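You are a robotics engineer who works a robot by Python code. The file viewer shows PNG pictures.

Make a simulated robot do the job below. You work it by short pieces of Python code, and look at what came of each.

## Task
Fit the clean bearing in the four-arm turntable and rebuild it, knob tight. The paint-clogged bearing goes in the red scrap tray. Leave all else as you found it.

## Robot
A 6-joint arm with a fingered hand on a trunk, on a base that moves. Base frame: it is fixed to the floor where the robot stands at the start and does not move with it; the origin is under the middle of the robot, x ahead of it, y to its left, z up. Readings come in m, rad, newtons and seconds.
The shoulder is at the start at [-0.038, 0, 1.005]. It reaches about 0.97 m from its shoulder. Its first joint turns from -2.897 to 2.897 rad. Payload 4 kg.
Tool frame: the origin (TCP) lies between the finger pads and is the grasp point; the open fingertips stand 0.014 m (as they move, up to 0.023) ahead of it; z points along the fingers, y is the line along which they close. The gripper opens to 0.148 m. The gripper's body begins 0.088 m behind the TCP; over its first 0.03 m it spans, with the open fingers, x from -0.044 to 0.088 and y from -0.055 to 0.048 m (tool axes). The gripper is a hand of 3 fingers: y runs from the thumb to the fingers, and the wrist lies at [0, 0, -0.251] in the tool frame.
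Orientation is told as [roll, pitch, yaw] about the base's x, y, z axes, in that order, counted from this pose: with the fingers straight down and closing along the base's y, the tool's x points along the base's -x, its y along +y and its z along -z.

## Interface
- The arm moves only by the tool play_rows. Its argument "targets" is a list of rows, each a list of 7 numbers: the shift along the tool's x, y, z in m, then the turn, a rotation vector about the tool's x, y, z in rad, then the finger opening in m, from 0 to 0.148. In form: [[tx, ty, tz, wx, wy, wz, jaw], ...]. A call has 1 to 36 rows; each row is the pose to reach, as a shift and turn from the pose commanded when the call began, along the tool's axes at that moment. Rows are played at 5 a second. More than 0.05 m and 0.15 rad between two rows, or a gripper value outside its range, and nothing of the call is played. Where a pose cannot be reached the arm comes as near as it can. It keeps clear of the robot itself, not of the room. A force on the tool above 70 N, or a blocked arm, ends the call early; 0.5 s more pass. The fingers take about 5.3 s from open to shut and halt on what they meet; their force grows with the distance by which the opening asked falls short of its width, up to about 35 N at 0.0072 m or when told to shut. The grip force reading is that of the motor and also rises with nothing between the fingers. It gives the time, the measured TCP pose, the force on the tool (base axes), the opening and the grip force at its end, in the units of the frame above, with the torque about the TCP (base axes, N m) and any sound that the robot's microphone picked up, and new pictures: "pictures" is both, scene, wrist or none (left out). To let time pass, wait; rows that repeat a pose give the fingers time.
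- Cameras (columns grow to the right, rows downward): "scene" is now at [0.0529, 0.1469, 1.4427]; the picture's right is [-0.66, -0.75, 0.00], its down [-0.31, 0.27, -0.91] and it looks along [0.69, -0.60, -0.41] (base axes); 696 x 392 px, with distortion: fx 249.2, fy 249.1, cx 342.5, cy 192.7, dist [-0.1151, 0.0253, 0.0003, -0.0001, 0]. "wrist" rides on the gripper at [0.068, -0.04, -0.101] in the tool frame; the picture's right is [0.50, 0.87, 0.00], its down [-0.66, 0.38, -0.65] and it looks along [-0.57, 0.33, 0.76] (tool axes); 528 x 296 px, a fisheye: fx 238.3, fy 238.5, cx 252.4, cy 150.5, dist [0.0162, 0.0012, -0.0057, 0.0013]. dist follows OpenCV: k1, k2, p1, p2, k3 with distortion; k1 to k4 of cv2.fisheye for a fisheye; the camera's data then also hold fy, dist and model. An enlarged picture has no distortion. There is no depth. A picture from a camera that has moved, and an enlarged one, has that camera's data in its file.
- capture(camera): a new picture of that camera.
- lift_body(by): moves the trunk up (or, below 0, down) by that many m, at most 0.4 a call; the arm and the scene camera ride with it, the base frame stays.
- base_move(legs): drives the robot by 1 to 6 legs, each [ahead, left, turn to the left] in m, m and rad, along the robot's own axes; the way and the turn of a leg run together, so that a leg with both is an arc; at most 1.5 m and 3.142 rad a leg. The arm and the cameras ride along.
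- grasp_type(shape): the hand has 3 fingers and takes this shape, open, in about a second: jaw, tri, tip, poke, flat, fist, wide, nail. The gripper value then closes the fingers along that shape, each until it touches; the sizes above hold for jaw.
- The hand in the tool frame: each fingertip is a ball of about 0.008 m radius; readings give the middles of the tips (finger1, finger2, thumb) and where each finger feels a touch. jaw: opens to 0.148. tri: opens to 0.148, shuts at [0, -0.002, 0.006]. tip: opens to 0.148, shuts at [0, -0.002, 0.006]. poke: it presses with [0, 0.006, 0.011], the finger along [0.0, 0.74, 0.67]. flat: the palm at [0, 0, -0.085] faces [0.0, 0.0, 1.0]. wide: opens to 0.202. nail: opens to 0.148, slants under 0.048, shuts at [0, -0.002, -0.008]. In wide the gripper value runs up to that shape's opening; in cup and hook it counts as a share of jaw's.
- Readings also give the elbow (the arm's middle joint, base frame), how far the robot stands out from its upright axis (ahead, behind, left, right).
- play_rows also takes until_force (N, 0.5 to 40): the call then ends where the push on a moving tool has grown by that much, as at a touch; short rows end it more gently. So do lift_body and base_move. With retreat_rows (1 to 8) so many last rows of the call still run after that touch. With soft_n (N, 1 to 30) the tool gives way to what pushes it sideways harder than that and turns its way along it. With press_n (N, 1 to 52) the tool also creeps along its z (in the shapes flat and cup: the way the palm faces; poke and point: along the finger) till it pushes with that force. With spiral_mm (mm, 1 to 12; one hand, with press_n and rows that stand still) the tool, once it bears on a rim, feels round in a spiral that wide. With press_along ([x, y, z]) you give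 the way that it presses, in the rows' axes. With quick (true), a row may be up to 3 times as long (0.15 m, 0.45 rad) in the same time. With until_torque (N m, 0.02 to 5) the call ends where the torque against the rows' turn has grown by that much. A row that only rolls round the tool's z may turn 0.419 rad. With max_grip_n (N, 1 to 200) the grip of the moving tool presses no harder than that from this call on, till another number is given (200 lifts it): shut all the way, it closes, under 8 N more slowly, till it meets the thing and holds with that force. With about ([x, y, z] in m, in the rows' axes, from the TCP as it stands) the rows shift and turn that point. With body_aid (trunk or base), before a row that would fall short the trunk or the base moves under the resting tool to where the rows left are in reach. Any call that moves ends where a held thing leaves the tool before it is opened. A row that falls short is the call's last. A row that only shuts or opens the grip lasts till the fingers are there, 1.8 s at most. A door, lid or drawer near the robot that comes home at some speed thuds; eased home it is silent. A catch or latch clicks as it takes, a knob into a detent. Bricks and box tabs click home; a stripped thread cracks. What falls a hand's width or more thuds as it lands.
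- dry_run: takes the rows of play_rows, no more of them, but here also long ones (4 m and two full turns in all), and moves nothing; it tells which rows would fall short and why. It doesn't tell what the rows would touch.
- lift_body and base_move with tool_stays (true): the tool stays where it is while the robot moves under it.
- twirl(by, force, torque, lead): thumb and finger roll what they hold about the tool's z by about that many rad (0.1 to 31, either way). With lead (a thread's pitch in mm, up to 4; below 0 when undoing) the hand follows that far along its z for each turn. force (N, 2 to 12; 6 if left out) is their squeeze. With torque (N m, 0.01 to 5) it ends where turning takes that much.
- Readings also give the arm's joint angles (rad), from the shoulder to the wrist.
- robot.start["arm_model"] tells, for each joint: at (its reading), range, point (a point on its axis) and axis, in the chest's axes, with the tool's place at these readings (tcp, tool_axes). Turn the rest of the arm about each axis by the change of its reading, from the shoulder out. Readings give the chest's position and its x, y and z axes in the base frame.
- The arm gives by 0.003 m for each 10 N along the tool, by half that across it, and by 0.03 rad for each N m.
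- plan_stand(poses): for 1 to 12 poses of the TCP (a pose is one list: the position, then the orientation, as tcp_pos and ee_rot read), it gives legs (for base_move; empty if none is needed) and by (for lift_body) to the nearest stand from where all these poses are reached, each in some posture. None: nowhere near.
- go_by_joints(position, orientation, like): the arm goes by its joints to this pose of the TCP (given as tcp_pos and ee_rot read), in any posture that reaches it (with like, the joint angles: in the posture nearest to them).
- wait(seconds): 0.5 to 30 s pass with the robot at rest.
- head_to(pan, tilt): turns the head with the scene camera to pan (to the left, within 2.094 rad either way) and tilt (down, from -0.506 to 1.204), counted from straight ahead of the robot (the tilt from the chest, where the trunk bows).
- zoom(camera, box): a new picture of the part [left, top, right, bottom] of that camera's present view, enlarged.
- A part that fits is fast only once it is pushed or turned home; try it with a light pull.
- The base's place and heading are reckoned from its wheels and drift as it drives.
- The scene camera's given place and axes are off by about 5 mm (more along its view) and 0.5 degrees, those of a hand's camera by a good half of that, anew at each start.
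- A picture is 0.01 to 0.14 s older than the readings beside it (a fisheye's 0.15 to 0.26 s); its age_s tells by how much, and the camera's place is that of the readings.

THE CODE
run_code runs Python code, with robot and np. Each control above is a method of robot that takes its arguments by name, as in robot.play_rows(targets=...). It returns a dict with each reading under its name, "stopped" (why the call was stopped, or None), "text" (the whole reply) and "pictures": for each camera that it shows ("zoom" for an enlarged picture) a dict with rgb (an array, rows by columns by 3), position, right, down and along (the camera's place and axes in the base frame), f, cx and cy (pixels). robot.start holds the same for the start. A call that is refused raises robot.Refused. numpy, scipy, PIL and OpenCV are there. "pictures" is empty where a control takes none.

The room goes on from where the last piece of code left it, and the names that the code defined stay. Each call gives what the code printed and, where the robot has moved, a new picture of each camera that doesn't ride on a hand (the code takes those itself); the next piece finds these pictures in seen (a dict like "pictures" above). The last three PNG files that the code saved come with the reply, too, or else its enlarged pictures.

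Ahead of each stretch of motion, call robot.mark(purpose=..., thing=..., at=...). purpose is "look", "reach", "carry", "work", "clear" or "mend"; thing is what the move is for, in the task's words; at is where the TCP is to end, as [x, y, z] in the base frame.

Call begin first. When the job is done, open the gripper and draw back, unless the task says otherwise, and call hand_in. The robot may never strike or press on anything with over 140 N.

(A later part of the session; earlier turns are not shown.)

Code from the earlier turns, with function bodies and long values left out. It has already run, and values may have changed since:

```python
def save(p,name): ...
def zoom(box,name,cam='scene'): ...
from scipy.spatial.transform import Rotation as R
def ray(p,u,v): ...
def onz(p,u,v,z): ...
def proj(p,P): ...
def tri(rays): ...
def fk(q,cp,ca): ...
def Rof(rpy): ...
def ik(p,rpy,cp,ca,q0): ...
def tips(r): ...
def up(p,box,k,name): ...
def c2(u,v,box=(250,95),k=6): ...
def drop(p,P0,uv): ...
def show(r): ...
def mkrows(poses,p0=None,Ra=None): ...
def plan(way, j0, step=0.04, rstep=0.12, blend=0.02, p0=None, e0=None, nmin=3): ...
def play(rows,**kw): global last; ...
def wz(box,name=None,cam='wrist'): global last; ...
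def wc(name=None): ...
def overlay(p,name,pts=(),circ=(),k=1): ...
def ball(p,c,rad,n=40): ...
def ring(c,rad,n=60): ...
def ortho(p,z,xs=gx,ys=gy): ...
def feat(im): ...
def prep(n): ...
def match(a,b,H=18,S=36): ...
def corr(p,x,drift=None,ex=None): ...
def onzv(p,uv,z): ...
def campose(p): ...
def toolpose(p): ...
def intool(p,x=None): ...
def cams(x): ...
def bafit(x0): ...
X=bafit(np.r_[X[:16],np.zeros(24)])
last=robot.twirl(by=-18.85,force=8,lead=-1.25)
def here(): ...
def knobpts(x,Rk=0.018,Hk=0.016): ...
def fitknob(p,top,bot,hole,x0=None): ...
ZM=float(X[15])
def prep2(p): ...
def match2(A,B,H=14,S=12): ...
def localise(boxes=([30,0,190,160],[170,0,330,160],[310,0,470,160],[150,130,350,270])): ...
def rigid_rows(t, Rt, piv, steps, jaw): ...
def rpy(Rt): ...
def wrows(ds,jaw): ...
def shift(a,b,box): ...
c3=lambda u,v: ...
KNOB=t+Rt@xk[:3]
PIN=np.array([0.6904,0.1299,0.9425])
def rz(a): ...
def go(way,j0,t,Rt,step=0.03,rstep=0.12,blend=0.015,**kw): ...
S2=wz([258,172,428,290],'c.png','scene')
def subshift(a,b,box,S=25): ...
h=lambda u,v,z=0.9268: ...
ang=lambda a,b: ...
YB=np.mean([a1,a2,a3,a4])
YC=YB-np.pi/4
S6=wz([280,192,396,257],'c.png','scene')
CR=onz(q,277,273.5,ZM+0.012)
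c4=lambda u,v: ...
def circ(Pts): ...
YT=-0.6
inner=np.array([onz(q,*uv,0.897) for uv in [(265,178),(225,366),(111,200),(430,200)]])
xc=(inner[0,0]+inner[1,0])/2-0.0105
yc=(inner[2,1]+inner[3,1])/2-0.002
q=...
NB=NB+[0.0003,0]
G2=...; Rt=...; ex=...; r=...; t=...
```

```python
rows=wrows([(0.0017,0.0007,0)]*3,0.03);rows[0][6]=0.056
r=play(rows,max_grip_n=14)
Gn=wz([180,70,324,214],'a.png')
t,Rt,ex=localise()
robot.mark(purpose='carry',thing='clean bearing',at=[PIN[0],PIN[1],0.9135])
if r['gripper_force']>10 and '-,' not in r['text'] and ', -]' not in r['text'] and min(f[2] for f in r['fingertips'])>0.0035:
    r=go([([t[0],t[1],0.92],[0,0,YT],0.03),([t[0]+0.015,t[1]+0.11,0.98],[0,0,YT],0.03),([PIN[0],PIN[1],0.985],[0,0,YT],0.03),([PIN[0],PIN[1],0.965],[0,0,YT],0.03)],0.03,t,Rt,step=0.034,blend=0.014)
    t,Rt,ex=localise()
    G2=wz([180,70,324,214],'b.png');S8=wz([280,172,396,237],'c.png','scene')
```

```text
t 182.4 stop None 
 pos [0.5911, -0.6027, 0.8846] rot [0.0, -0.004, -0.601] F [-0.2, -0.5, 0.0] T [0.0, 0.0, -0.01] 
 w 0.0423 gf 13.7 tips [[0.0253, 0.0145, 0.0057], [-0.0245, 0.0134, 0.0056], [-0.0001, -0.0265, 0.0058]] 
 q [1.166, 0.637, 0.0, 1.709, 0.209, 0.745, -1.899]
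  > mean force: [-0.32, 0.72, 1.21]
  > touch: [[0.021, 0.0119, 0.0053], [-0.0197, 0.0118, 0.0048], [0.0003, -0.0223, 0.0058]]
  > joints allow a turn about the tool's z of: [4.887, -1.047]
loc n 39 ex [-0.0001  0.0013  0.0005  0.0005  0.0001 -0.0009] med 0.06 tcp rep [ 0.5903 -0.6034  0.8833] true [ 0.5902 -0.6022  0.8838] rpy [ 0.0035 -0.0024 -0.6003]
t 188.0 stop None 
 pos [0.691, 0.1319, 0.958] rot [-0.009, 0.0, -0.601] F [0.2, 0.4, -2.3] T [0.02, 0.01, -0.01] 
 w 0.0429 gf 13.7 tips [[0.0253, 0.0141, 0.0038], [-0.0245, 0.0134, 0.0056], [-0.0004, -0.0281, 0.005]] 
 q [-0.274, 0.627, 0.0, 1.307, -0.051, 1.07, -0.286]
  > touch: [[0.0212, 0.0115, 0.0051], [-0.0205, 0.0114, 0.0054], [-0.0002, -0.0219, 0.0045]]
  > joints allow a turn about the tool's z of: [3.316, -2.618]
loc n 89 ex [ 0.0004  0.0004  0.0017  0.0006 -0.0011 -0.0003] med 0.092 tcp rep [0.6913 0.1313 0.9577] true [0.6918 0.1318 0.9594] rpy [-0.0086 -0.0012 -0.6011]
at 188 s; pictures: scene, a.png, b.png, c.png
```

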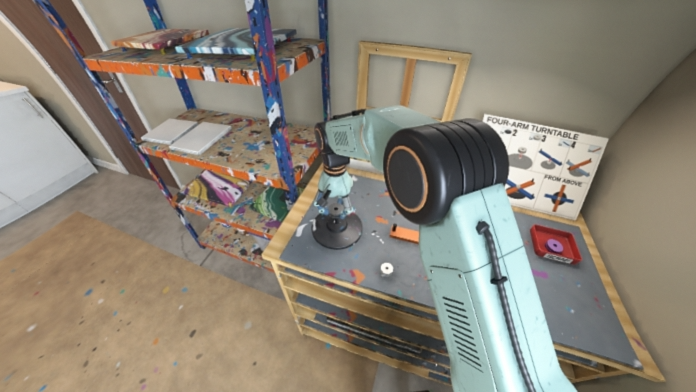

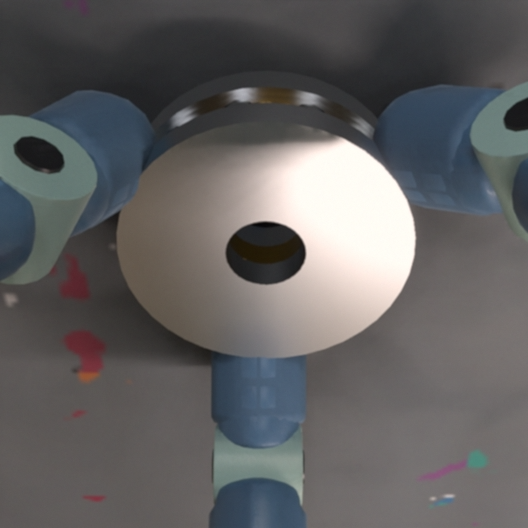

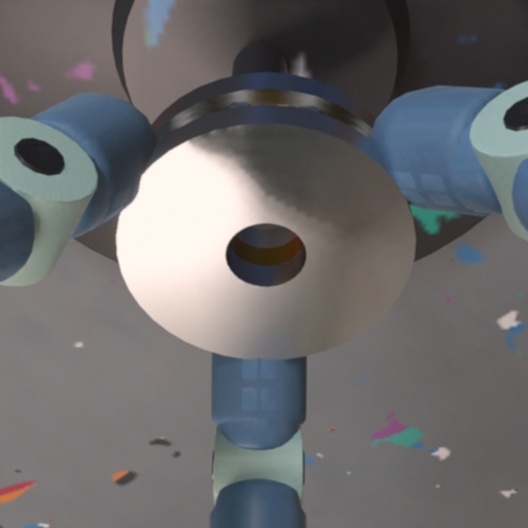

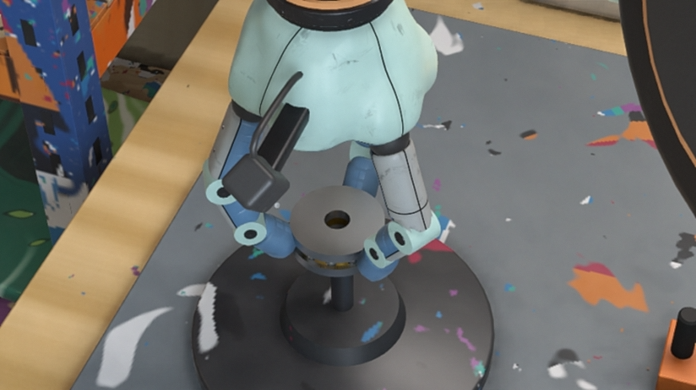

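```python
q=intool(G2)
for zz in (-0.002,-0.001): print(circ([onz(q,*uv,zz) for uv in [(116,240),(265,124),(415,240),(266,359)]]),onz(q,266,255,zz))
hb=np.r_[circ([onz(q,*uv,-0.0015) for uv in [(116,240),(265,124),(415,240),(266,359)]])[0],-0.0015]
off=(Rof([0,0,YT])@hb)[:2];print('bore now',t+Rt@hb,'off',off)
r=play(mkrows([(np.r_[PIN[:2]-off,z],[0,0,YT],0.03) for z in (0.959,0.956,0.951,0.947)],t,Rt),until_force=4)
t,Rt,ex=localise();print('bore now',t+Rt@hb)
G2=wz([180,70,324,214],'b.png');S8=wz([280,172,396,237],'c.png','scene')
```

```text
(array([-0.0005,  0.0007]), np.float64(0.02389047118855445)) [-0.0004  0.0008 -0.002 ]
(array([-0.0011,  0.0011]), np.float64(0.024120285853934584)) [-0.001   0.0012 -0.001 ]
bore now [0.693  0.1321 0.9609] off [0.0012 0.0003]
t 189.2 stop None 
 pos [0.6888, 0.1285, 0.9463] rot [0.0, -0.002, -0.6] F [0.8, 0.1, -1.9] T [0.0, -0.02, -0.04] 
 w 0.0429 gf 14.1 tips [[0.0253, 0.0141, 0.0038], [-0.0245, 0.0134, 0.0056], [-0.0004, -0.0281, 0.005]] 
 q [-0.271, 0.625, 0.0, 1.347, -0.047, 1.023, -0.291]
  > touch: [[0.0214, 0.0117, 0.0048], [-0.0194, 0.0119, 0.0053], [0.0006, -0.0219, 0.0044]]
  > joints allow a turn about the tool's z of: [3.316, -2.618]
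loc n 76 ex [ 0.0009  0.0003  0.0015  0.0013 -0.0018 -0.0007] med 0.096 tcp rep [0.6886 0.1284 0.9457] true [0.6897 0.1287 0.9474] rpy [ 0.0021  0.     -0.6005]
bore now [0.6909 0.1291 0.9489]
at 189 s; pictures: scene, b.png, c.png
```

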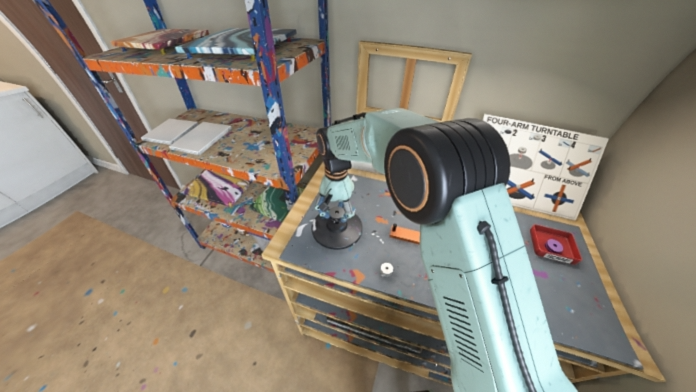

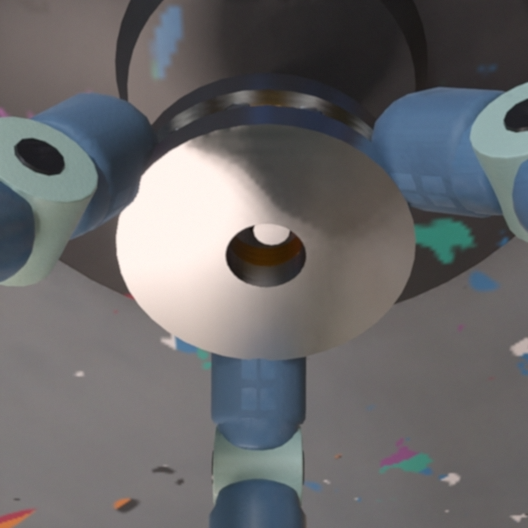

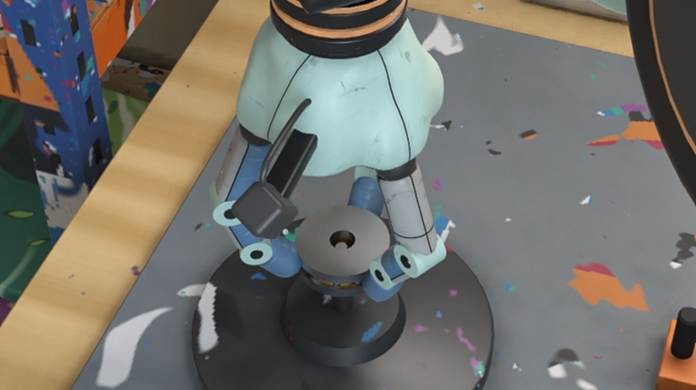

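```python
r=play(mkrows([(np.r_[PIN[:2]-off+[0.0003,0.0004],z],[0,0,YT],0.03) for z in (0.945,0.941,0.936,0.931,0.926,0.921,0.917,0.914,0.912,0.910,0.908)],t,Rt),until_force=5)
t,Rt,ex=localise();print('bore now',t+Rt@hb)
G2=wz([180,70,324,214],'b.png');S8=wz([280,192,396,257],'c.png','scene')
```

```text
t 192.0 stop stopped in row 11: the force on the tool changed by as much as was asked; the commanded pose now lies on the row's line, as far along as the tool got 
 pos [0.6897, 0.13, 0.9119] rot [0.0, -0.003, -0.6] F [-1.3, 0.6, -0.1] T [-0.01, -0.01, 0.01] 
 w 0.0438 gf 14.1 tips [[0.0253, 0.0141, 0.0038], [-0.0245, 0.0134, 0.0056], [-0.0004, -0.0281, 0.005]] 
 q [-0.271, 0.674, 0.0, 1.367, -0.051, 0.955, -0.286]
  > touch: [[0.0213, 0.0117, 0.0047], [-0.0207, 0.0108, 0.0054], [0.0004, -0.0232, 0.0057]]
  > joints allow a turn about the tool's z of: [3.316, -2.618]
  > stopped in row 11: the force on the tool changed by as much as was asked; the commanded pose now lies on the row's line, as far along as the tool got
loc n 57 ex [ 0.0011  0.001  -0.0006 -0.0006 -0.0013  0.0009] med 0.082 tcp rep [0.688  0.1293 0.9116] true [0.6892 0.1303 0.9111] rpy [ 0.0028 -0.0003 -0.6004]
bore now [0.6904 0.1306 0.9126]
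at 192 s; pictures: scene, b.png, c.png
```

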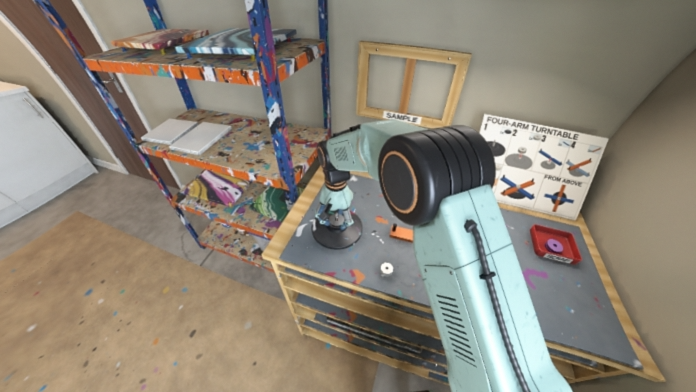

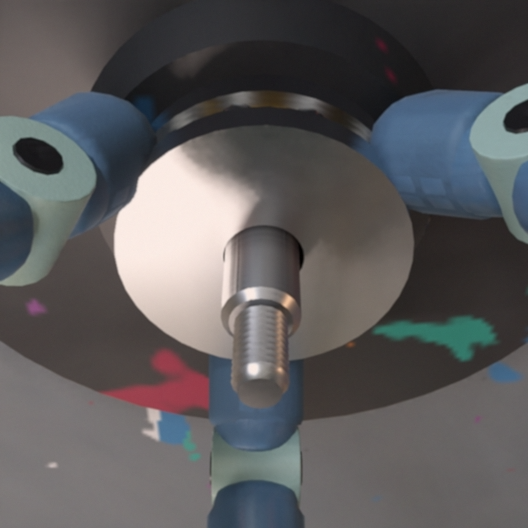

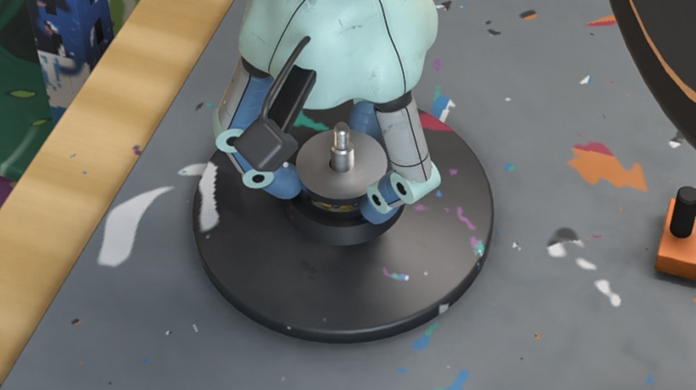

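```python
robot.mark(purpose='clear',thing='clean bearing',at=[float(t[0]),float(t[1]),0.975])
r=play([[0,0,-0.0005,0,0,0,0.062]])
GM=np.r_[CR[:2],0.8848]+rz(YB)@[-0.0155,-0.0155,0]
robot.mark(purpose='reach',thing='blue and orange arms of the turntable',at=GM.tolist())
r=go([([t[0],t[1],0.988],[0,0,YT],0.07),([GM[0],GM[1]+0.02,0.965],[0,0,YC],0.10),([GM[0],GM[1],0.94],[0,0,YC],0.104),([GM[0],GM[1],0.905],[0,0,YC],0.104)],0.062,t,Rt,step=0.028,blend=0.010)
t,Rt,ex=localise()
Gd=wz([130,40,400,250]);q=corr(Gd,X[6:12],None,ex)
tp=GM+np.array(last['fingertips'])@Rof([0,0,YC]).T
overlay(q,'a.png',[ring(np.r_[c[:2],ZM+.012],0.009,30) for c in tp]+[ring(CR,0.0068,16)],k=2)
S11=wz([280,192,396,257],'c.png','scene');up(S11,(265,105,425,255),6,'b.png')
print(subshift(S6,S11,(333,120,351,150)),subshift(S6,S11,(385,95,455,145)),subshift(S6,S11,(375,260,415,290)))
```

```text
t 193.1 stop None 
 pos [0.6897, 0.1299, 0.9123] rot [0.002, -0.002, -0.6] F [0.0, -0.3, 0.2] T [0.0, 0.02, 0.01] 
 w 0.0628 gf 0.0 tips [[0.0338, 0.019, 0.006], [-0.0339, 0.019, 0.0057], [-0.0002, -0.0395, 0.006]] 
 q [-0.271, 0.672, 0.0, 1.367, -0.049, 0.956, -0.288]
  > joints allow a turn about the tool's z of: [3.316, -2.618]
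t 197.3 stop None 
 pos [0.6958, -0.2197, 0.909] rot [-0.003, 0.0, -0.809] F [0.0, -0.4, -0.8] T [0.0, 0.01, 0.01] 
 w 0.1007 gf 0.1 tips [[0.0521, 0.0304, 0.0055], [-0.0519, 0.029, 0.0068], [0.001, -0.059, 0.0048]] 
 q [0.367, 0.433, 0.0, 1.857, 0.08, 0.714, -0.796]
  > joints allow a turn about the tool's z of: [3.665, -2.094]
loc n 70 ex [ 0.0008  0.0012  0.0003  0.0017 -0.0002 -0.0016] med 0.094 tcp rep [ 0.6954 -0.2215  0.9077] true [ 0.6963 -0.2202  0.908 ] rpy [-0.0025  0.0014 -0.811 ]
[ 0.0292 -0.096   0.9858] [-0.0133 -0.0586  0.9993] [ 0.0282 -0.1576  0.9952]
at 197 s; pictures: scene, a.png, c.png, b.png
```

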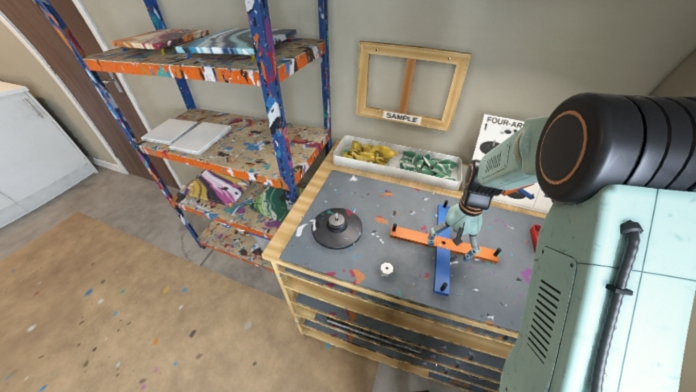

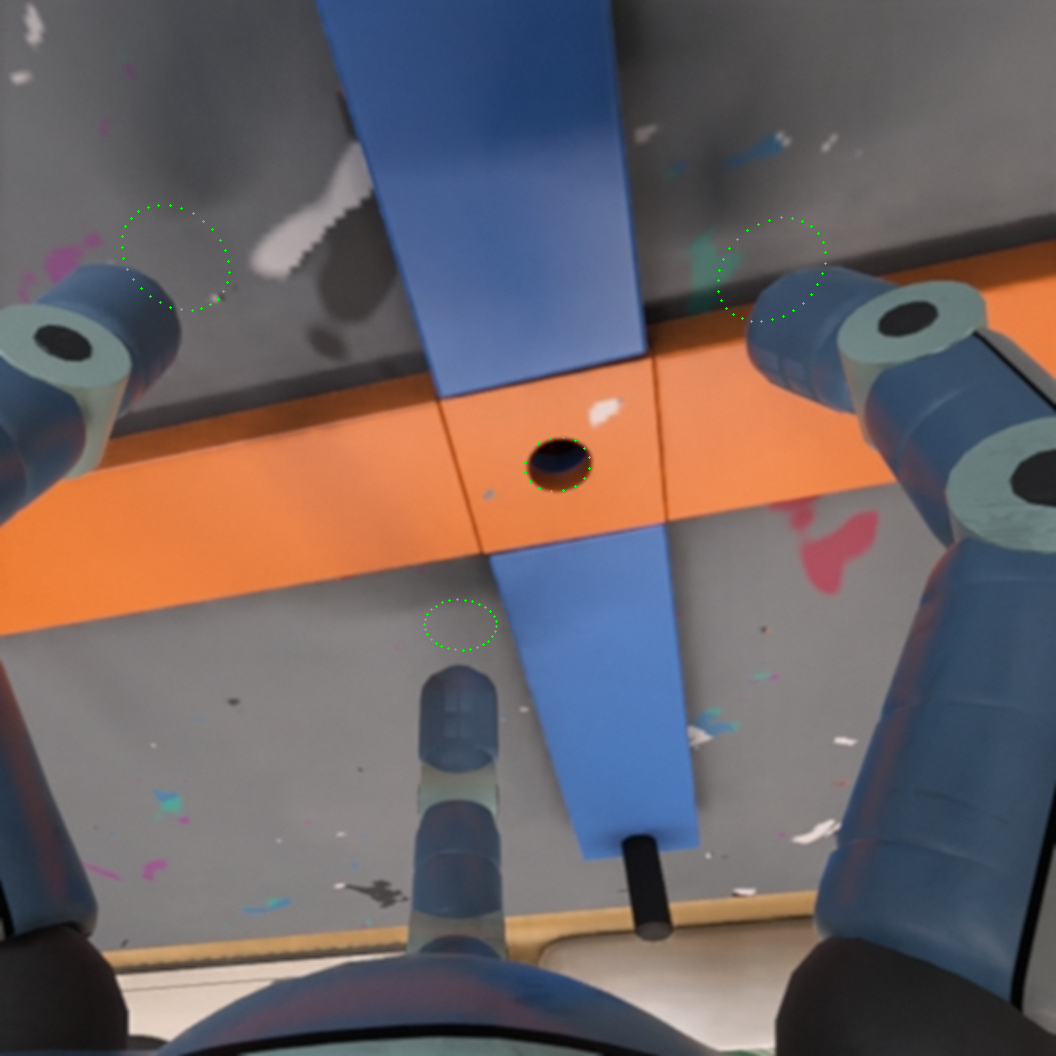

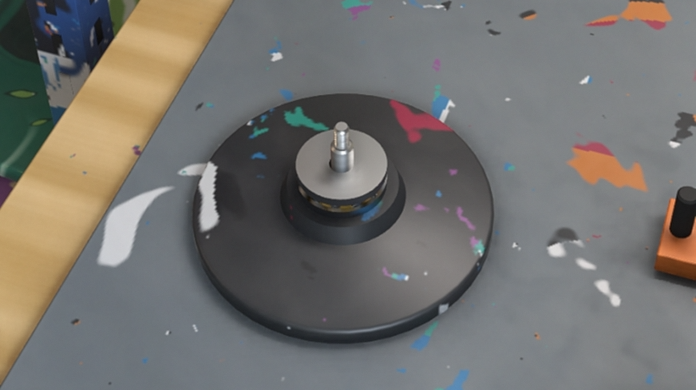

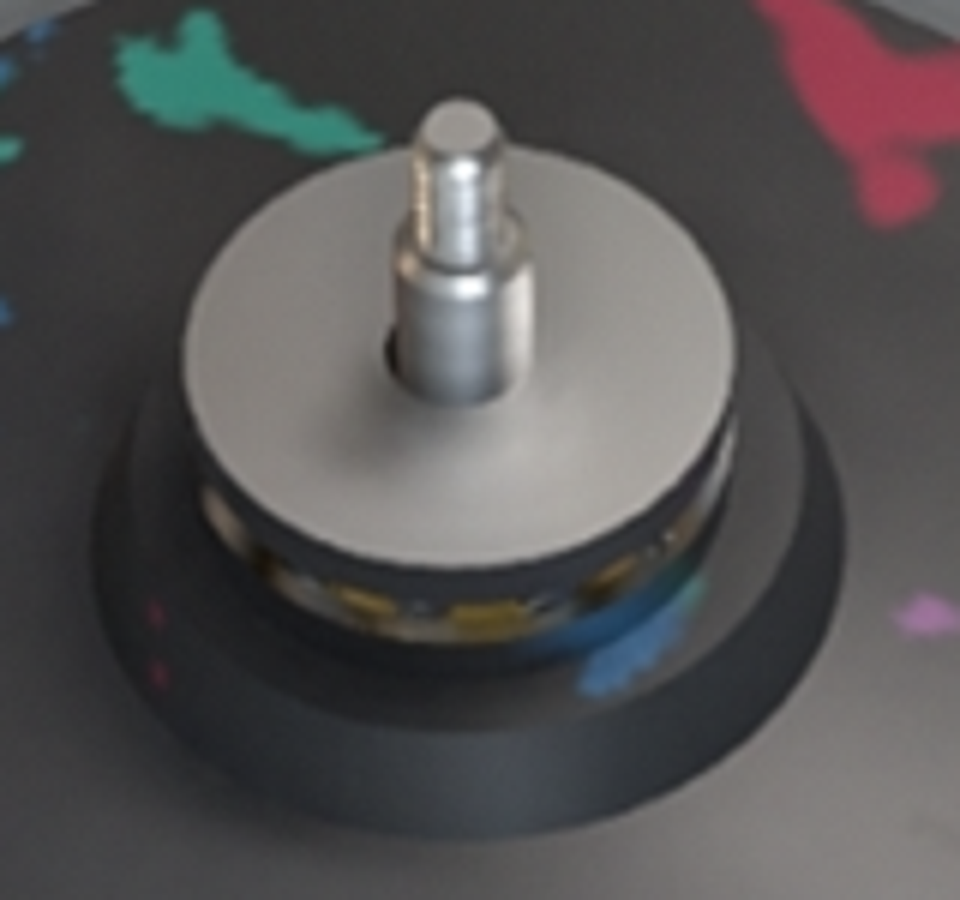

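```python
h=lambda u,v,z=ZM+.012:onz(q,(u+.5)/2-.5,(v+.5)/2-.5,z)
aa=[ang(h(324,0),h(583,859)),ang(h(608,0),h(700,848)),ang(h(100,468),h(1055,276))-np.pi/2,ang(h(0,635),h(890,483))-np.pi/2];print(aa)
YB=np.mean(aa);YC=YB-np.pi/4;CR=h(560,465)
GM=np.r_[CR[:2],0.8845]+rz(YB)@[-0.0155,-0.0155,0];print(GM,YC)
r=play(mkrows([(np.r_[GM[:2],z],[0,0,YC],j) for z,j in [(0.904,0.102),(0.896,0.102),(0.889,0.099),(0.8858,0.094),(0.8848,0.089),(0.8845,0.084)]],t,Rt))
t,Rt,ex=localise();print('hub in tool',Rt.T@(CR-t))
Gd=wz([130,40,400,250],'a.png')
```

```text
[np.float64(-0.036208022164339326), np.float64(-0.031651985115592016), np.float64(-0.055488645305339146), np.float64(-0.052369059058287704)]
[ 0.695  -0.2187  0.8845] -0.8293275913083378
t 199.0 stop None 
 pos [0.6945, -0.2168, 0.8844] rot [-0.003, -0.001, -0.831] F [-0.2, -0.2, -0.2] T [0.0, 0.02, 0.02] 
 w 0.0826 gf 0.0 tips [[0.0432, 0.0242, 0.0057], [-0.042, 0.0243, 0.0056], [-0.0003, -0.0492, 0.007]] 
 q [0.358, 0.473, 0.0, 1.874, 0.084, 0.658, -0.773]
  > joints allow a turn about the tool's z of: [3.665, -2.094]
loc n 33 ex [-0.0004  0.0015  0.0013  0.0001 -0.001   0.    ] med 0.072 tcp rep [ 0.6946 -0.2193  0.883 ] true [ 0.6944 -0.2178  0.8844] rpy [-0.0025  0.0005 -0.832 ]
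hub in tool [-0.001   0.0218  0.0029]
at 199 s; pictures: scene, a.png
```

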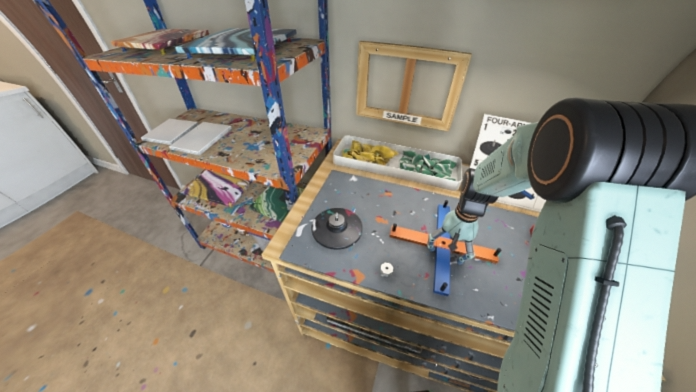

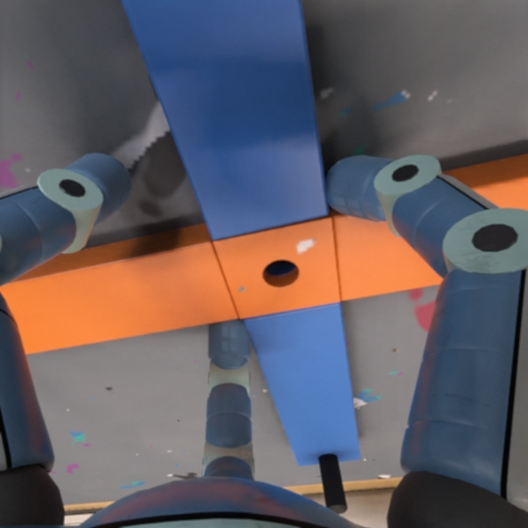

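```python
r=play([[-0.0007,y,z,0,0,0,j] for y,z,j in [(0,0.001,0.077),(0,0.0014,0.071),(0.0015,0.0015,0),(0.004,0.0015,0),(0.0065,0.0015,0),(0.008,0.0015,0),(0.009,0.0015,0),(0.009,0.0015,0)]],max_grip_n=22)
Gc0=wz([130,40,400,250],'a.png');t,Rt,ex=localise()
S7=wz([370,185,530,300],None,'scene')
robot.mark(purpose='carry',thing='blue and orange arms of the turntable',at=[0.682,0.1215,0.927])
if r['gripper_force']>18 and abs(r['fingertips'][0][0])>0.03 and abs(r['fingertips'][1][0])>0.03:
    r=play(wrows([(0,0,z) for z in (0.002,0.006,0.011,0.014)],0.0))
    Gc=wz([130,40,400,250],'b.png');t,Rt,ex=localise()
    print(subshift(Gc0,Gc,(270,215,330,260)),subshift(Gc0,Gc,(275,430,355,475)))
S12=wz([370,185,530,300],'c.png','scene')
```

```text
t 201.0 stop None 
 pos [0.6995, -0.2123, 0.8839] rot [-0.005, 0.001, -0.831] F [-2.0, -0.6, 3.0] T [-0.06, 0.03, -0.01] 
 w 0.0537 gf 21.5 tips [[0.0351, 0.0121, 0.0048], [-0.0352, 0.0121, 0.0055], [0.0012, -0.024, 0.0023]] 
 q [0.347, 0.487, 0.0, 1.85, 0.08, 0.668, -0.759]
  > touch: [[0.0323, 0.012, 0.0047], [-0.0322, 0.0104, 0.0062], [0.0009, -0.02, 0.002]]
  > joints allow a turn about the tool's z of: [3.665, -2.269]
loc n 35 ex [-0.0003  0.0012  0.0004  0.0013 -0.001  -0.0016] med 0.098 tcp rep [ 0.6999 -0.2139  0.8827] true [ 0.6997 -0.2127  0.8832] rpy [-0.0033  0.0017 -0.8323]
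t 202.2 stop None 
 pos [0.6996, -0.2116, 0.8964] rot [-0.003, -0.001, -0.831] F [0.3, 0.7, -3.3] T [-0.03, 0.05, 0.03] 
 w 0.053 gf 21.3 tips [[0.0353, 0.0127, 0.0051], [-0.0357, 0.013, 0.0047], [0.0001, -0.0229, 0.0024]] 
 q [0.347, 0.459, 0.0, 1.848, 0.075, 0.695, -0.754]
  > touch: [[0.032, 0.0116, 0.0046], [-0.0323, 0.0122, 0.0047], [0.0002, -0.0191, 0.0027]]
  > joints allow a turn about the tool's z of: [3.665, -2.269]
loc n 28 ex [ 0.001   0.0028 -0.0025  0.0005 -0.001  -0.0008] med 0.1 tcp rep [ 0.6993 -0.2142  0.897 ] true [ 0.7004 -0.2114  0.8946] rpy [-0.0038  0.0006 -0.8326]
[1.9093 1.043  0.9917] [-0.3322 -3.4659  0.9702]
at 202 s; pictures: scene, a.png, b.png, c.png
```

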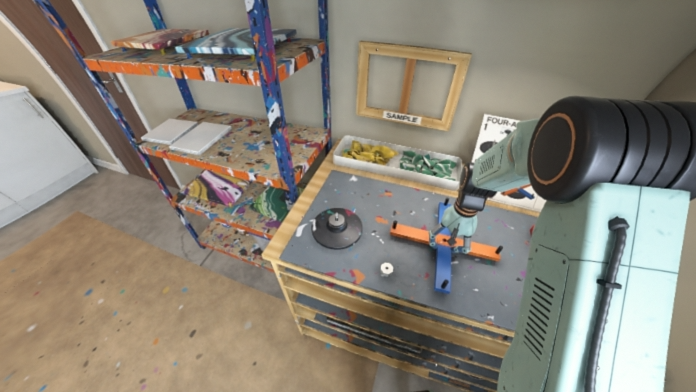

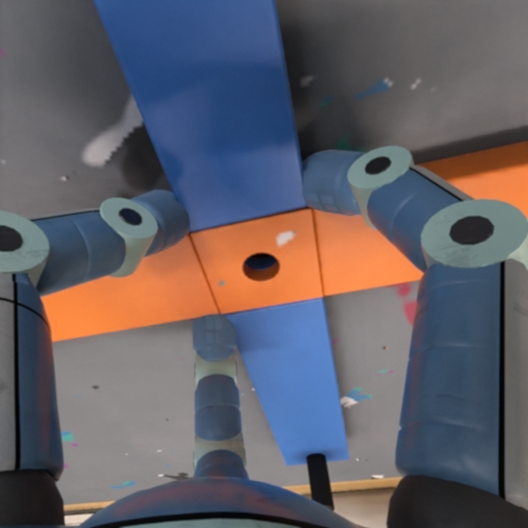

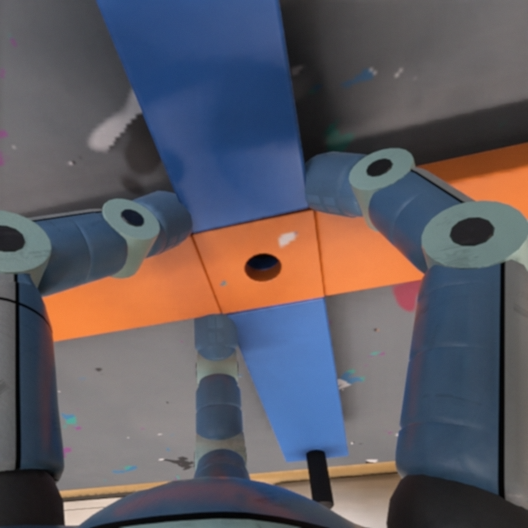

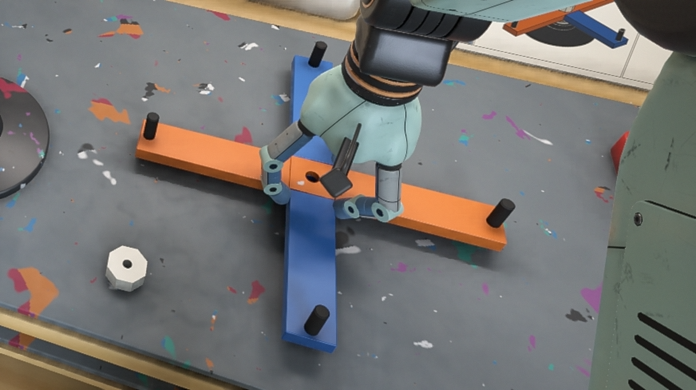

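```python
qa=corr(S7,X[:6]);dz={}
for n,b,dv in [('far',(302,44,330,78),(0.155,0)),('near',(298,310,332,348),(-0.155,0)),('left',(138,118,162,152),(0,0.155)),('right',(478,203,512,238),(0,-0.155))]:
    Pp=CR+rz(YB)@[dv[0],dv[1],0.015];J=(proj(qa,Pp+[0,0,0.001])-proj(qa,Pp));s_=subshift(S7,S12,b);dz[n]=s_[:2]@J/(J@J);print(n,proj(qa,Pp),s_,dz[n])
tilt=np.array([(dz['left']-dz['right'])/310,-(dz['far']-dz['near'])/310,0]);print('tilt',tilt)
hc=onz(intool(Gc),263,267.5,0.0020);print('hole in tool',hc)
Rg=rz(-0.071-YB)@R.from_rotvec(-np.clip(tilt,-0.03,0.03)).as_matrix()@Rt;eg=rpy(Rg);print(eg)
GP=PIN-Rg@hc;print(GP)
r=go([([t[0],t[1],0.974],eg,0),([GP[0],GP[1]-0.03,0.977],eg,0),([GP[0],GP[1],0.970],eg,0)],0,t,Rt,step=0.022,blend=0.014)
t,Rt,ex=localise()
Gc1=Gc;Gc=wz([130,40,400,250],'a.png');print(subshift(Gc1,Gc,(270,215,330,260)),subshift(Gc1,Gc,(275,430,355,475)))
G2=wz([206,105,296,195],'b.png');S4=wz([258,162,428,280],'c.png','scene');print('hole',t+Rt@hc)
```

```text
far [315.1051  62.3048] [ 1.7934 -7.9692  0.9847] 11.673055898454418
near [309.7565 326.4459] [ 3.112  -9.9163  0.9905] 15.190395612967079
left [150.0785 135.6441] [ 0.2168 -8.294   0.9789] 12.631856305674722
right [491.1698 218.8237] [ 4.9302 -9.2957  0.9822] 13.151340220143885
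tilt [-0.0017  0.0113  0.    ]
hole in tool [-0.0016  0.0142  0.002 ]
[ 0.0058 -0.0058 -0.8597]
[0.6785 0.1218 0.9444]
t 206.7 stop None 
 pos [0.6785, 0.1211, 0.9701] rot [0.004, -0.01, -0.863] F [0.4, 0.2, -3.2] T [-0.02, 0.02, -0.02] 
 w 0.0519 gf 22.0 tips [[0.0349, 0.0139, 0.0059], [-0.0354, 0.0145, 0.0068], [0.0, -0.0216, 0.0027]] 
 q [-0.274, 0.559, 0.0, 1.395, -0.059, 1.037, -0.017]
  > touch: [[0.0319, 0.0135, 0.0059], [-0.0308, 0.0145, 0.0059], [-0.0003, -0.0185, 0.0014]]
  > joints allow a turn about the tool's z of: [2.967, -2.967]
loc n 62 ex [ 0.0005 -0.0019  0.0006 -0.0015 -0.0024 -0.0017] med 0.093 tcp rep [0.6796 0.1209 0.97  ] true [0.6802 0.1188 0.9709] rpy [ 0.0063 -0.0101 -0.864 ]
[2.3805 0.1202 0.9346] [ 3.2123 -2.3358  0.806 ]
hole [0.6922 0.1268 0.969 ]
at 207 s; pictures: scene, a.png, b.png, c.png
```

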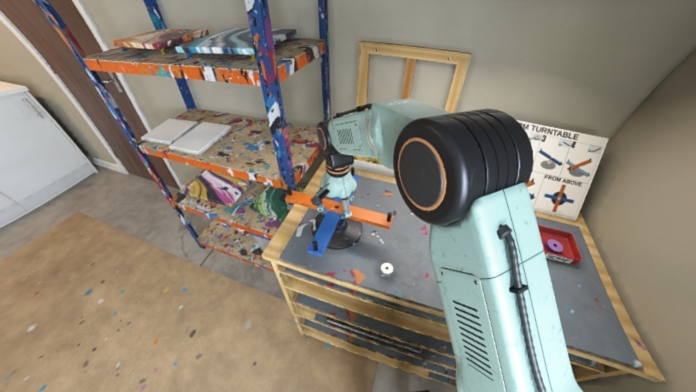

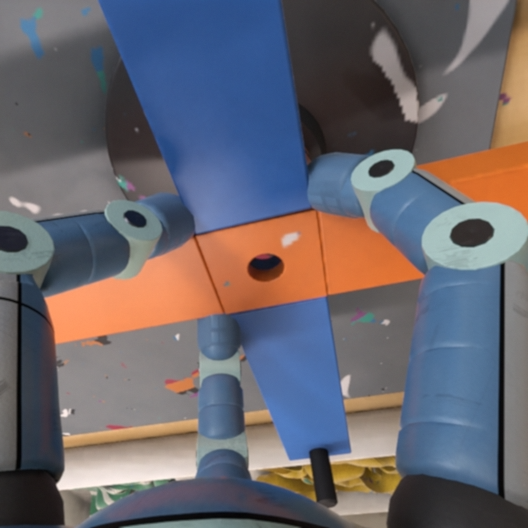

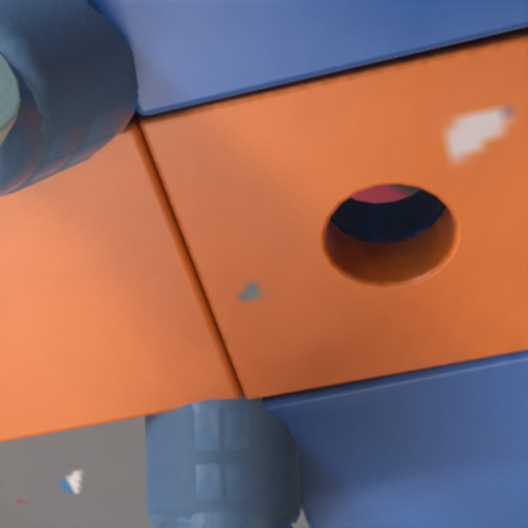

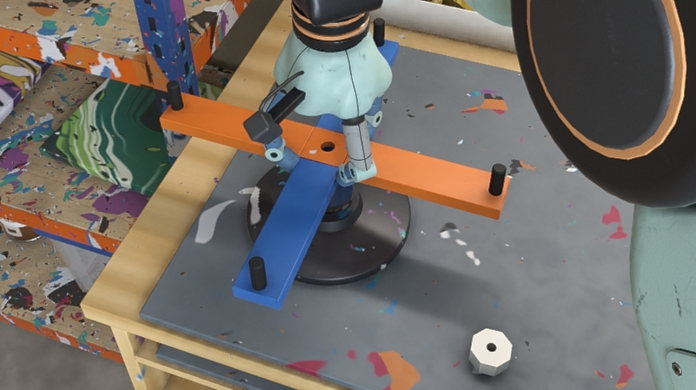

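```python
hc=onz(intool(G2),390.5,234,0.0025);print(hc,t+Rt@hc)
GP=PIN-Rg@hc
r=play(mkrows([(np.r_[GP[:2],z],eg,0) for z in (0.968,0.964,0.959,0.954,0.949,0.946)],t,Rt),until_force=3)
t,Rt,ex=localise()
G2=wz([236,105,326,195],'b.png');S4=wz([258,172,428,290],'c.png','scene');print('hole',t+Rt@hc)
```

```text
[-0.0014  0.0154  0.0025] [0.6929 0.1277 0.9685]
t 208.4 stop None 
 pos [0.6762, 0.1218, 0.945] rot [0.01, -0.002, -0.855] F [-0.4, 0.0, -3.1] T [-0.04, 0.04, 0.03] 
 w 0.0525 gf 21.3 tips [[0.0355, 0.0147, 0.0064], [-0.0354, 0.0145, 0.0068], [0.0, -0.0216, 0.0027]] 
 q [-0.276, 0.585, 0.0, 1.426, -0.051, 0.976, -0.028]
  > touch: [[0.0317, 0.0142, 0.0063], [-0.0311, 0.0142, 0.0058], [-0.0001, -0.018, 0.0025]]
  > joints allow a turn about the tool's z of: [2.967, -2.967]
loc n 56 ex [ 0.0008  0.0014 -0.0001  0.0014 -0.0032  0.0003] med 0.102 tcp rep [0.6759 0.1208 0.9454] true [0.677  0.1224 0.9455] rpy [ 0.0102 -0.0012 -0.8545]
hole [0.6896 0.1314 0.9432]
at 208 s; pictures: scene, b.png, c.png
```

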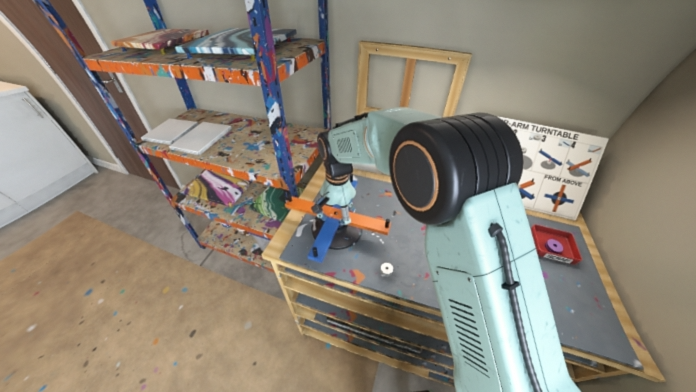

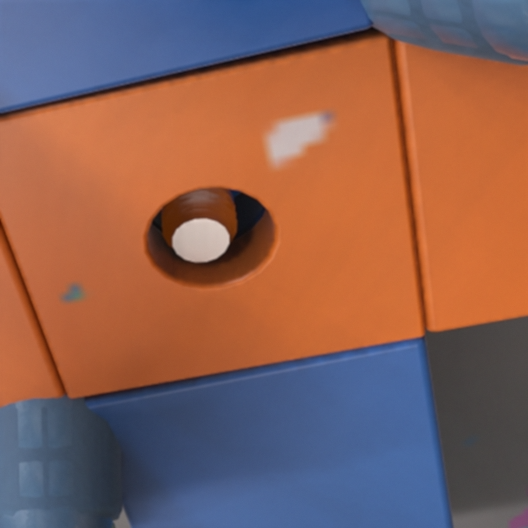

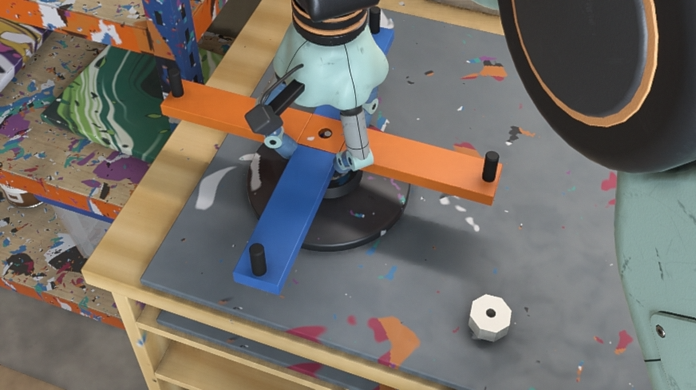

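```python
r=play(wrows([(0.0007,-0.0012,-z) for z in (0.001,0.003,0.006,0.009,0.012,0.015,0.017,0.019,0.021)],0.0),until_force=6)
t,Rt,ex=localise()
G2=wz([236,105,326,195],'b.png');S4=wz([258,172,428,290],'c.png','scene');print('hole',t+Rt@hc)
PEG0=[('far peg',(368,12,388,45)),('near peg',(250,250,275,288)),('left peg',(172,76,192,110)),('right peg',(480,160,502,195))]
for n,b in PEG0: print(n,subshift(S2,S4,b))
```

```text
t 211.0 stop stopped in row 9: the force on the tool changed by as much as was asked; the commanded pose now lies on the row's line, as far along as the tool got 
 pos [0.6784, 0.1211, 0.9272] rot [0.012, -0.002, -0.855] F [0.6, 0.5, -1.2] T [0.01, -0.01, 0.03] 
 w 0.052 gf 21.9 tips [[0.0355, 0.0147, 0.0064], [-0.0345, 0.0151, 0.0059], [0.0007, -0.0231, 0.0023]] 
 q [-0.271, 0.609, 0.0, 1.436, -0.052, 0.939, -0.031]
  > touch: [[0.0316, 0.0135, 0.0057], [-0.0306, 0.0142, 0.0066], [-0.0011, -0.0183, 0.0022]]
  > joints allow a turn about the tool's z of: [2.967, -2.967]
  > stopped in row 9: the force on the tool changed by as much as was asked; the commanded pose now lies on the row's line, as far along as the tool got
loc n 66 ex [ 0.0006  0.0015 -0.0011  0.0005 -0.0011 -0.0002] med 0.112 tcp rep [0.6784 0.1198 0.9288] true [0.6791 0.1213 0.9278] rpy [ 0.0116 -0.0011 -0.8545]
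hole [0.6917 0.1303 0.9254]
far peg [-2.0125 -0.8558  0.632 ]
near peg [2.2571 1.3402 0.9639]
left peg [-0.036  -0.1878  0.9916]
right peg [-0.7291  1.1388  0.9876]
at 211 s; pictures: scene, b.png, c.png
```

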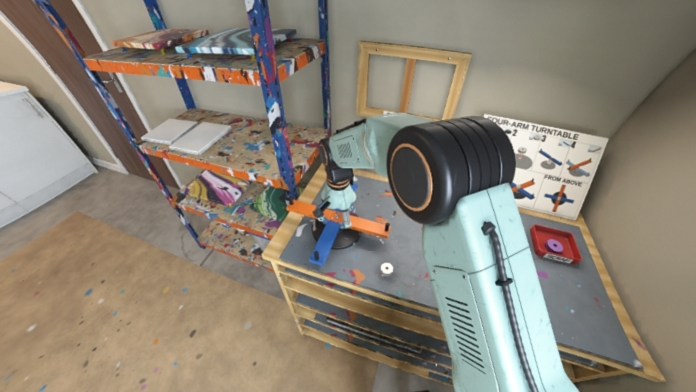

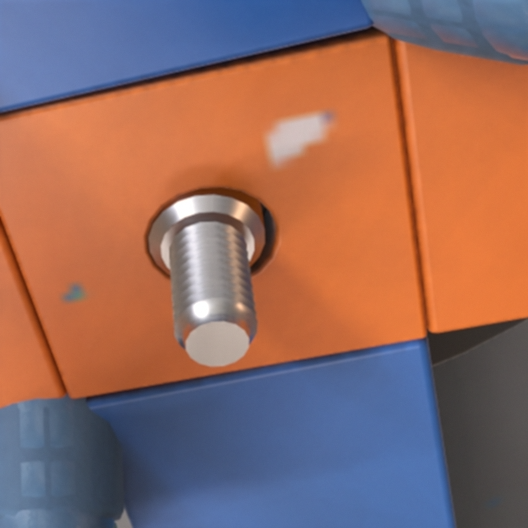

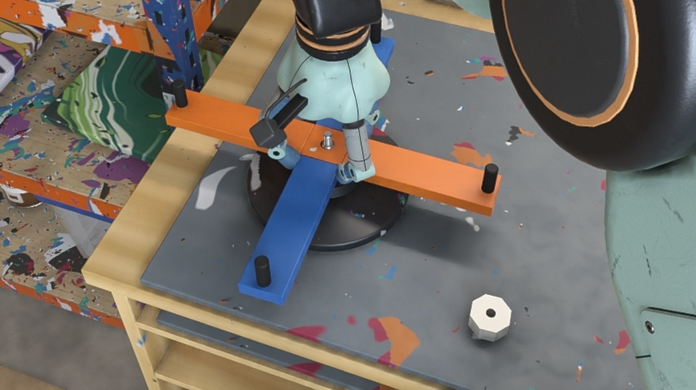

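```python
robot.mark(purpose='clear',thing='blue and orange arms of the turntable',at=[float(t[0])-0.007,float(t[1])-0.007,0.98])
r=play([[0,-y,0,0,0,0,j] for y,j in [(0,0.049),(0.0005,0.053),(0.002,0.057),(0.004,0.061),(0.006,0.066),(0.008,0.071),(0.009,0.076),(0.010,0.082),(0.010,0.088),(0.010,0.092)]])
t,Rt,ex=localise()
YK2=-0.785
robot.mark(purpose='reach',thing='knob',at=[float(KNOB[0]),float(KNOB[1]),0.884])
if 'touch' not in r['text']:
    r=go([([t[0],t[1],0.985],rpy(Rt),0.092),([KNOB[0],KNOB[1],0.975],[0,0,YK2],0.06),([KNOB[0],KNOB[1],0.907],[0,0,YK2],0.052)],0.092,t,Rt,step=0.028,blend=0.010)
    t,Rt,ex=localise()
    G2=wz([190,55,310,175]);overlay(corr(G2,X[6:12],None,ex),'a.png',[ring(KNOB,0.0044,16),ring(KNOB,0.018)],k=2)
S13=wz([285,180,401,245],None,'scene');up(S13,(230,120,390,280),6,'b.png')
S4=wz([258,172,428,290],'c.png','scene')
for n,b in PEG0[:3]: print(n,subshift(S2,S4,b))
```

```text
t 213.5 stop None 
 pos [0.6688, 0.1153, 0.9276] rot [0.012, -0.002, -0.855] F [1.0, -0.2, -0.2] T [0.03, -0.01, -0.04] 
 w 0.092 gf 0.0 tips [[0.0465, 0.027, 0.0064], [-0.0473, 0.0263, 0.0058], [-0.0001, -0.055, 0.0058]] 
 q [-0.271, 0.585, 0.0, 1.487, -0.052, 0.915, -0.03]
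  > mean force: [0.06, 0.04, -0.03]
  > joints allow a turn about the tool's z of: [2.967, -2.967]
loc n 47 ex [ 0.0007  0.002  -0.0003  0.0012  0.0003 -0.0011] med 0.11 tcp rep [0.6698 0.113  0.9278] true [0.6704 0.115  0.9274] rpy [ 0.012  -0.0008 -0.8547]
t 216.7 stop None 
 pos [0.5794, -0.0449, 0.9067] rot [-0.005, -0.006, -0.79] F [0.8, -0.1, 0.1] T [0.01, 0.01, 0.0] 
 w 0.0512 gf 0.1 tips [[0.0291, 0.0174, 0.0062], [-0.0284, 0.0165, 0.0054], [0.0004, -0.034, 0.006]] 
 q [-0.093, 0.293, 0.0, 2.108, -0.037, 0.593, -0.272]
  > joints allow a turn about the tool's z of: [3.316, -2.618]
loc n 72 ex [-0.0006  0.0018  0.0029  0.0008  0.0002 -0.001 ] med 0.114 tcp rep [ 0.5815 -0.0466  0.9073] true [ 0.5809 -0.0448  0.9101] rpy [-0.0061 -0.0037 -0.7904]
far peg [-1.9236  0.0058  0.9521]
near peg [1.5319 2.1331 0.9432]
left peg [-0.062  -0.0655  0.995 ]
at 217 s; pictures: scene, a.png, b.png, c.png
```

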